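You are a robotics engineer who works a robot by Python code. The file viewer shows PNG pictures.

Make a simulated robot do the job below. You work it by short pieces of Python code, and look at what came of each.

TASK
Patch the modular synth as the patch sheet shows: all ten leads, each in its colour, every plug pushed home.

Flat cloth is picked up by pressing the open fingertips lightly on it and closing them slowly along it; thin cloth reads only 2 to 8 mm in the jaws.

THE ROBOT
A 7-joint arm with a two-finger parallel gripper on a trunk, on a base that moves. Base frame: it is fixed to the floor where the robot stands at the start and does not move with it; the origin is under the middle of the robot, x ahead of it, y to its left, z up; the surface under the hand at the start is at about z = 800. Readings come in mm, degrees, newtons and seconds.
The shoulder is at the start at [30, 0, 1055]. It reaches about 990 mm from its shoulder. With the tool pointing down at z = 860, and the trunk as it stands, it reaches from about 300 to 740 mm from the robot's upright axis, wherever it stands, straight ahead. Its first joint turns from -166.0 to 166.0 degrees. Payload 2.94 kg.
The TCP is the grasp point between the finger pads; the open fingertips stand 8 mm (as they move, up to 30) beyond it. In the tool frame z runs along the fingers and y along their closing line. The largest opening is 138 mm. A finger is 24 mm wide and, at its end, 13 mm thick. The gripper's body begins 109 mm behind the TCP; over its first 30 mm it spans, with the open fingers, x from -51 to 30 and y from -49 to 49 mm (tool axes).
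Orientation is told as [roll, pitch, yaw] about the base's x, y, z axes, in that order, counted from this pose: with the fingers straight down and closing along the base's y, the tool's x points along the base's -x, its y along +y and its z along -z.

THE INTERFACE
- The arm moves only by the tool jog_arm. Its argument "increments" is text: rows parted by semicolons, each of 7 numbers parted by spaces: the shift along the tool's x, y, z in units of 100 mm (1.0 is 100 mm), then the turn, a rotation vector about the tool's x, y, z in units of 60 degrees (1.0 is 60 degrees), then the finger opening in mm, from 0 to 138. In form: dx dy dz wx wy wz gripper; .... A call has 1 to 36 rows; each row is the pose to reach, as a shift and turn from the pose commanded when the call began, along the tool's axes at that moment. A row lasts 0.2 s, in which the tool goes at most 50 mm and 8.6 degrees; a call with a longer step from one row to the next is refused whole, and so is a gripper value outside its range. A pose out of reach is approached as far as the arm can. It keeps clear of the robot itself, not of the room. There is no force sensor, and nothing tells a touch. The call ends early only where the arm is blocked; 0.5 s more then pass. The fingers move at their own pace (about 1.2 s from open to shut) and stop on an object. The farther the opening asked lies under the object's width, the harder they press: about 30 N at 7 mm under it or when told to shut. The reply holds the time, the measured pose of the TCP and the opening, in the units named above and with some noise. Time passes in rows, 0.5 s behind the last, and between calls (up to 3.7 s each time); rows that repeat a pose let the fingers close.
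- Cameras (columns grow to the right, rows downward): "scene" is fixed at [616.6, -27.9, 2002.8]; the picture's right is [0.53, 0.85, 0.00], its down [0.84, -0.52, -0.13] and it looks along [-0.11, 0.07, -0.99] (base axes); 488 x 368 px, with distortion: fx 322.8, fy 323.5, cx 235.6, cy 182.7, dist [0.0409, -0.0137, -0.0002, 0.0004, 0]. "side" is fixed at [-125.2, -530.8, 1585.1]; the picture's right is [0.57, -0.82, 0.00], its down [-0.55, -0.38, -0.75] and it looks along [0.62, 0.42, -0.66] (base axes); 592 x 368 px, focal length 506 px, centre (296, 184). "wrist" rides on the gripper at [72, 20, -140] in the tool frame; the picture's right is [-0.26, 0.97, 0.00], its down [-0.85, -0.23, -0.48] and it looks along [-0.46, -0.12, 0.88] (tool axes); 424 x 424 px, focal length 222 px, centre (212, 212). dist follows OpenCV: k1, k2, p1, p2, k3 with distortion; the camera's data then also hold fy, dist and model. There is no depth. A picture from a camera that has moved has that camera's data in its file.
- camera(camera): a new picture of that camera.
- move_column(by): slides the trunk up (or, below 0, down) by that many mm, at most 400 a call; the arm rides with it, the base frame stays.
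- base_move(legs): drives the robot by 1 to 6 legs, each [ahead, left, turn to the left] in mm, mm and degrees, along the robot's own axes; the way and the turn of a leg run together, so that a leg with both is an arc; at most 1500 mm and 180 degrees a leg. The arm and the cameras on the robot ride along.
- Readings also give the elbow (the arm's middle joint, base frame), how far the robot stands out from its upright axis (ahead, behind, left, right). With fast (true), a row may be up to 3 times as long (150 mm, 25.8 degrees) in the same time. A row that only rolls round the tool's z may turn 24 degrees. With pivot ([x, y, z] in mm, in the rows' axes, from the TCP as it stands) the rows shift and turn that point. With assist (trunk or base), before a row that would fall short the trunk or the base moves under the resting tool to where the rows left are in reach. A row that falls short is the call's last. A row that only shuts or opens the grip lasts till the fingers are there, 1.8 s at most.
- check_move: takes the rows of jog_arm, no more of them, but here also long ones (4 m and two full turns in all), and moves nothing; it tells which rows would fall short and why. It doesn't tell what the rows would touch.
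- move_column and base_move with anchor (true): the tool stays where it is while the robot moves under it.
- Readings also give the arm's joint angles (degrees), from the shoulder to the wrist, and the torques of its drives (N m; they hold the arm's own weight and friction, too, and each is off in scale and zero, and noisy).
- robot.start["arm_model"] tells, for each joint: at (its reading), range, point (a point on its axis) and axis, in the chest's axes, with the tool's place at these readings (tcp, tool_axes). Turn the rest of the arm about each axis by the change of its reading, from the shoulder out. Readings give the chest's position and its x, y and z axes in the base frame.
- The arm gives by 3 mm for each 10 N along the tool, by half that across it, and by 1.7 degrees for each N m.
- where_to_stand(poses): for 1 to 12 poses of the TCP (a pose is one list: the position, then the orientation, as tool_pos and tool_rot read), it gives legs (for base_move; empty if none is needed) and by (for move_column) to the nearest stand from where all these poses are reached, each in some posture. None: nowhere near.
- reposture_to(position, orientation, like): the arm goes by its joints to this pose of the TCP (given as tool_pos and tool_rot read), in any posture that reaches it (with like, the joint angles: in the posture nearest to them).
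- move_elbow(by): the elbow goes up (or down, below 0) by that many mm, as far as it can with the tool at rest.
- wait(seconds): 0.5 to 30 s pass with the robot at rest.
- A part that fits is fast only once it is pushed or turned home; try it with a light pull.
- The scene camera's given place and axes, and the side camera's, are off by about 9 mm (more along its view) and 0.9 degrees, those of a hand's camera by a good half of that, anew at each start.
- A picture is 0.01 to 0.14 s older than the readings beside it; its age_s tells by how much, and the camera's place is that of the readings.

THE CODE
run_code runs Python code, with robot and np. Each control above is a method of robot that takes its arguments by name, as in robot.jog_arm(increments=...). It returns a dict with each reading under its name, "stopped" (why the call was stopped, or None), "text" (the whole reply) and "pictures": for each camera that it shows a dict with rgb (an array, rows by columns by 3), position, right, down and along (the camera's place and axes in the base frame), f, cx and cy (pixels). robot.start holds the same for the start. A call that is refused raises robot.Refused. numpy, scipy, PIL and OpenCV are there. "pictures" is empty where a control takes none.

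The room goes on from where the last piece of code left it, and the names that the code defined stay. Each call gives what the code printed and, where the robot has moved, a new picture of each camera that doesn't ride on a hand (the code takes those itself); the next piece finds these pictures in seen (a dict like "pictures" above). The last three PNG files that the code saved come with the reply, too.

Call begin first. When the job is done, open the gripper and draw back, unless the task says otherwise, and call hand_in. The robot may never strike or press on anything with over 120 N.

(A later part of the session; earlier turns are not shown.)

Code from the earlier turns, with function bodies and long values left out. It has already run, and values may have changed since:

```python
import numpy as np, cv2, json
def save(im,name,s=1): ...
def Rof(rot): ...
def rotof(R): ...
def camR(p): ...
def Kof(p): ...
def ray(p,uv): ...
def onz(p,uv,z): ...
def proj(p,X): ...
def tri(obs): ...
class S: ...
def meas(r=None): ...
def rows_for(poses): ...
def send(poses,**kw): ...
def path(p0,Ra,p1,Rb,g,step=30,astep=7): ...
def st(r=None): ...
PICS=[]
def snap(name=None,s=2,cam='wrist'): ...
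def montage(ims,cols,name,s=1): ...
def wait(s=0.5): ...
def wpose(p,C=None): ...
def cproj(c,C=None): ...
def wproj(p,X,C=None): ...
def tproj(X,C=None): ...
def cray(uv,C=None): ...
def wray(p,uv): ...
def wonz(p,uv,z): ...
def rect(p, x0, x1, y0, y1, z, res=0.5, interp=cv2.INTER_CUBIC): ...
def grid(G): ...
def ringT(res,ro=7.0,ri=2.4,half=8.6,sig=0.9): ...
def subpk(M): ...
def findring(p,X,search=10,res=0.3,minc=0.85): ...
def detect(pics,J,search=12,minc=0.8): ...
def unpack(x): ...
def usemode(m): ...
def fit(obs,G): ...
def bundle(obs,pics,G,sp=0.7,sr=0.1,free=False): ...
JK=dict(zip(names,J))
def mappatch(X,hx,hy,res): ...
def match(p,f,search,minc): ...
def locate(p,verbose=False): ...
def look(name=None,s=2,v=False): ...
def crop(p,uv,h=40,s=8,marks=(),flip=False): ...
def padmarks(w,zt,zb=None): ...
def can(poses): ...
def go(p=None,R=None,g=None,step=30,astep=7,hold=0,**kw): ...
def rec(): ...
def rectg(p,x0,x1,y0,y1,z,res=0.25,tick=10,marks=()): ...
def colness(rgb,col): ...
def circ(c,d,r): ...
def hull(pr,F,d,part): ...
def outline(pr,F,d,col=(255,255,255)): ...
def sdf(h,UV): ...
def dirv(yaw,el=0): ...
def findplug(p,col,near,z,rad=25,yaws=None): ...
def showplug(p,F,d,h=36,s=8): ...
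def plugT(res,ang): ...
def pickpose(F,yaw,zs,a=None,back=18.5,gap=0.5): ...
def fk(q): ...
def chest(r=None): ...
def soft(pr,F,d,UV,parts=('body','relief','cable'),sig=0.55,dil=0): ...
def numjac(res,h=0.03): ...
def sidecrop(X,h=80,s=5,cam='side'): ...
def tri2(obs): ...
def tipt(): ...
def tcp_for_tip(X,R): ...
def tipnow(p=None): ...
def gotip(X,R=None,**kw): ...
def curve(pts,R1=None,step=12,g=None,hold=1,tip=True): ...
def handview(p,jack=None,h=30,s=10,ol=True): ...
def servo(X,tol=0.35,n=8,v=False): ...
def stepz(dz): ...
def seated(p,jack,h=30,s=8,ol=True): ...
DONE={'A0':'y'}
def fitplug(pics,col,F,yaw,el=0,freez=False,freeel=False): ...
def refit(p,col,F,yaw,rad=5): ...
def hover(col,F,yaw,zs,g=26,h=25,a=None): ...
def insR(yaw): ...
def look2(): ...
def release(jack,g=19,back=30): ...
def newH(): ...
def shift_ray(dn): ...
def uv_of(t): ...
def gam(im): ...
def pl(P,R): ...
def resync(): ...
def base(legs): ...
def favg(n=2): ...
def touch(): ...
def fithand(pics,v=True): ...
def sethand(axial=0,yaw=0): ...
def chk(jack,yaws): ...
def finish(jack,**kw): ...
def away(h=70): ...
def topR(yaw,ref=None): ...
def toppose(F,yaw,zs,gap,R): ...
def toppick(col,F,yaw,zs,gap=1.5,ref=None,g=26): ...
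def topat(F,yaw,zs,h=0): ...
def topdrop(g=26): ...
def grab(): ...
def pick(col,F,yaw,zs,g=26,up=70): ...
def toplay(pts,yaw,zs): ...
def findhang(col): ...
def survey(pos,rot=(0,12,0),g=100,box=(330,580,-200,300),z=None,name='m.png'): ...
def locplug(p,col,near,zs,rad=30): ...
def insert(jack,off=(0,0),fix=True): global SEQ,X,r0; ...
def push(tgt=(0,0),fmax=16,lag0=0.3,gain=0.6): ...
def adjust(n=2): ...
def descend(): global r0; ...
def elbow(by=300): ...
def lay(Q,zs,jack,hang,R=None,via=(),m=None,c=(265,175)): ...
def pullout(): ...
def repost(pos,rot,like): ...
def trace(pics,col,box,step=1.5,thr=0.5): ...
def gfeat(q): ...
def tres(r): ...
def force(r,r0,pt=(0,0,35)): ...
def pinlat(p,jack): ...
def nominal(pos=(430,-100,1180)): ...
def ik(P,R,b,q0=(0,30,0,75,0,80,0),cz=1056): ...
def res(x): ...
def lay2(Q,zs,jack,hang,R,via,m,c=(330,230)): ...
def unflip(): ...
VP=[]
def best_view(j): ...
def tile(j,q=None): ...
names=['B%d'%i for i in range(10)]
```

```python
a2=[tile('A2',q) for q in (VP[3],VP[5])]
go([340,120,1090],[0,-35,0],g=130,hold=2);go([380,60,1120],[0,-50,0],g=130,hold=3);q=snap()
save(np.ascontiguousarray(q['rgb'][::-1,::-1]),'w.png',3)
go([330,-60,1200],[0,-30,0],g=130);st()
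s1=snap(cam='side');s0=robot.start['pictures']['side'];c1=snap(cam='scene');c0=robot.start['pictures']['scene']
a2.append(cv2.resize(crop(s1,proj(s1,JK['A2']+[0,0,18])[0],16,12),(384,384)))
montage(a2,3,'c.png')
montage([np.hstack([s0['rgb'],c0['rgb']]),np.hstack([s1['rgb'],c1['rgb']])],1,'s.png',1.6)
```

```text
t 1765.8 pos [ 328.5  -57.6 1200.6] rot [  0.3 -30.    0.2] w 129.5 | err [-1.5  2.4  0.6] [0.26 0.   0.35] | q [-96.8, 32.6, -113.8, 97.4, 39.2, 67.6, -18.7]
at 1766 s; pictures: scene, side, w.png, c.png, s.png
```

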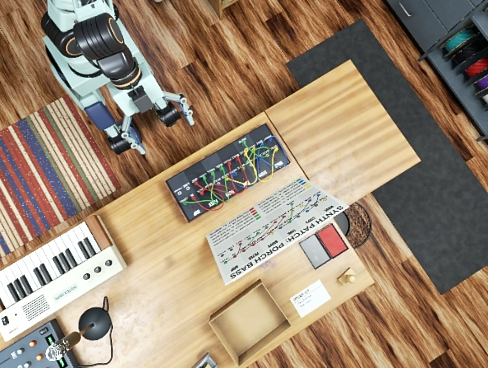

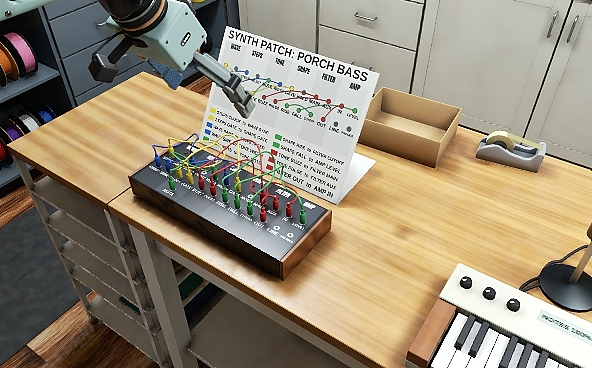

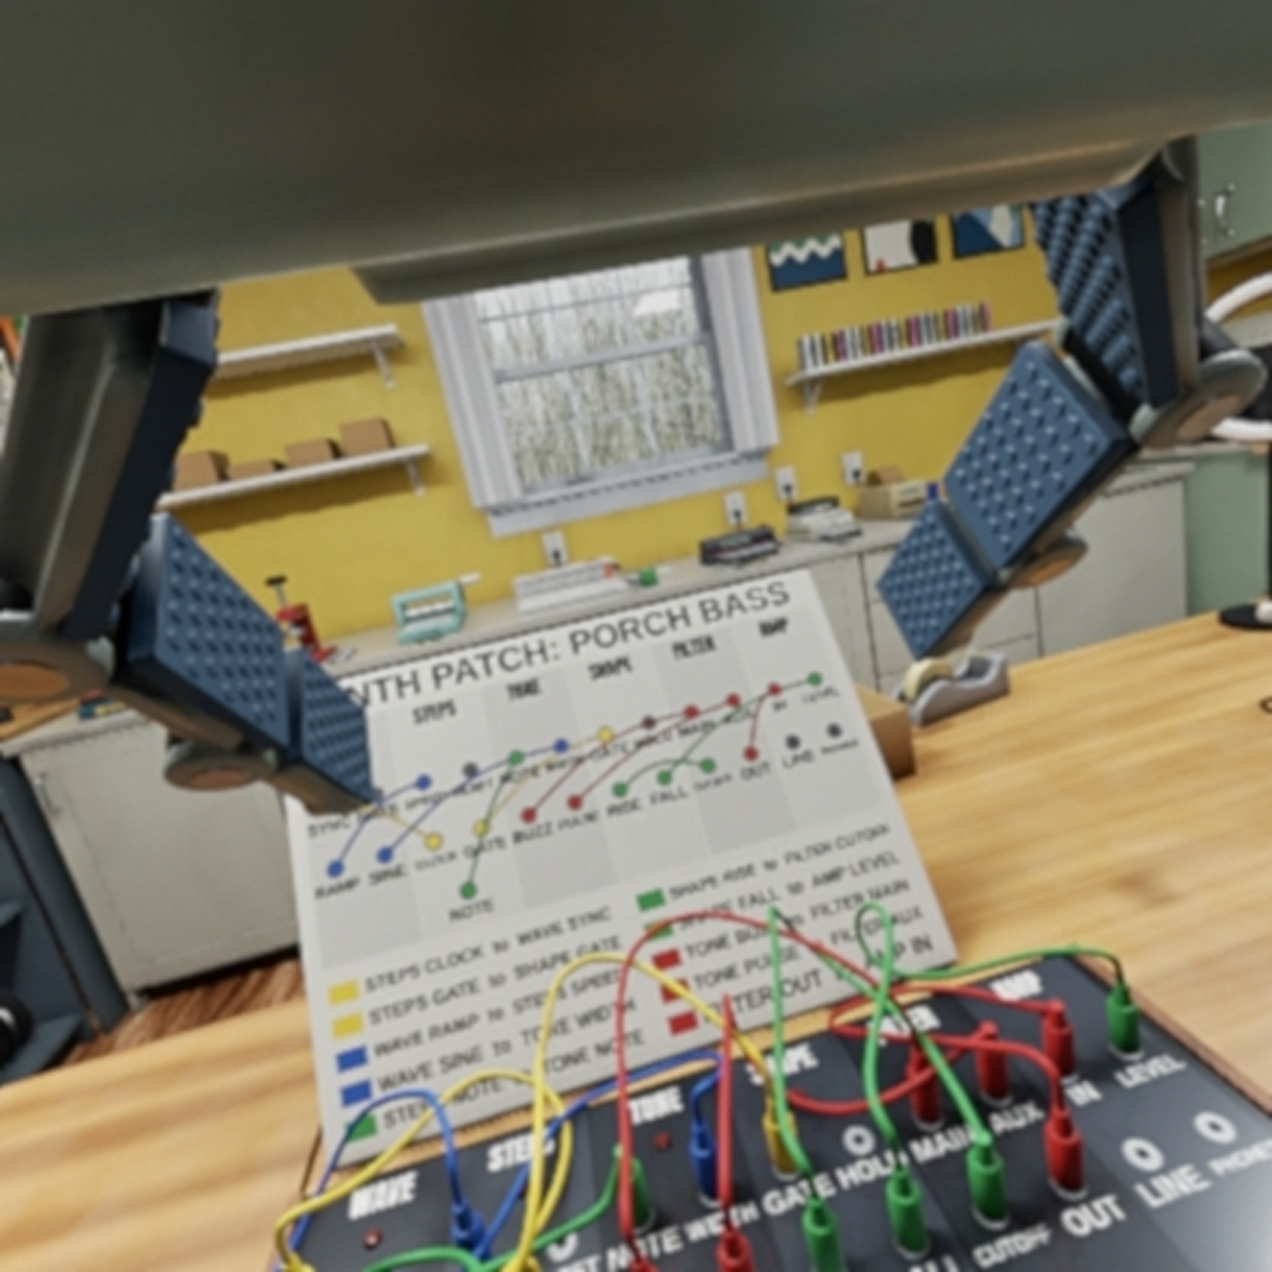

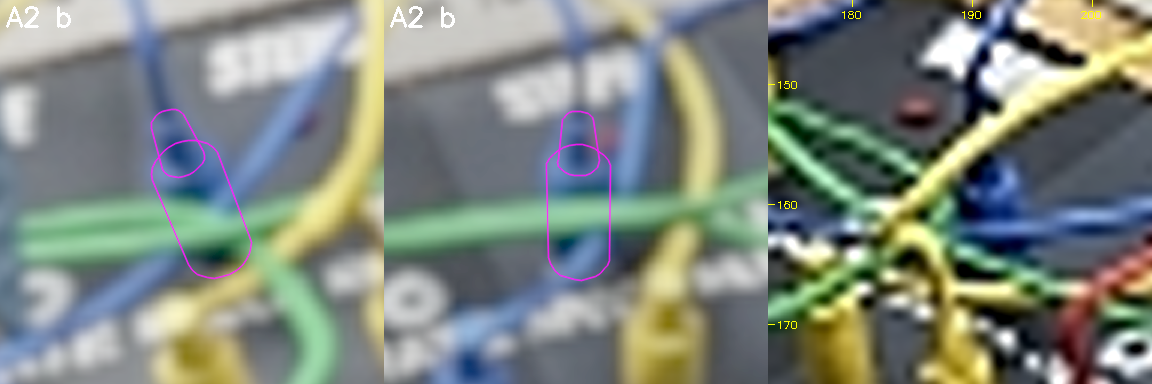

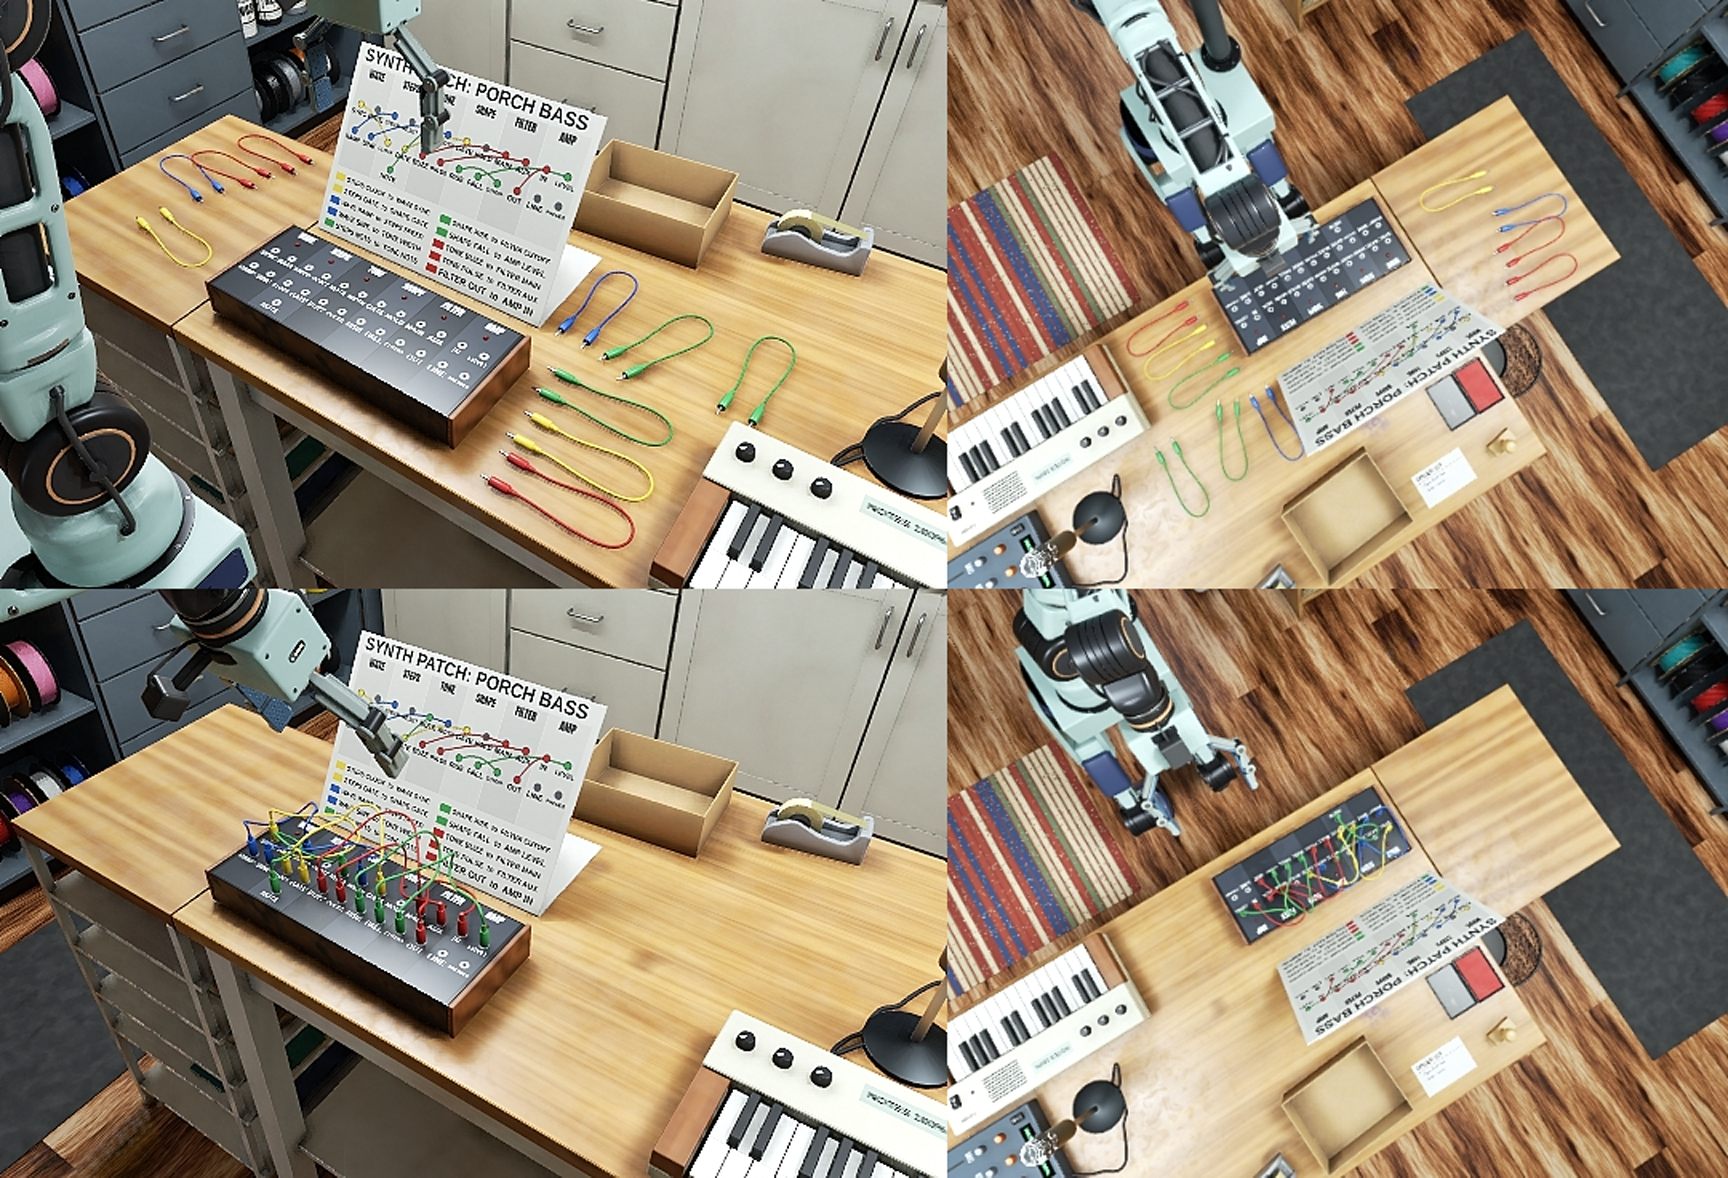

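Request:
hand_in()

```text
Handed in.
```

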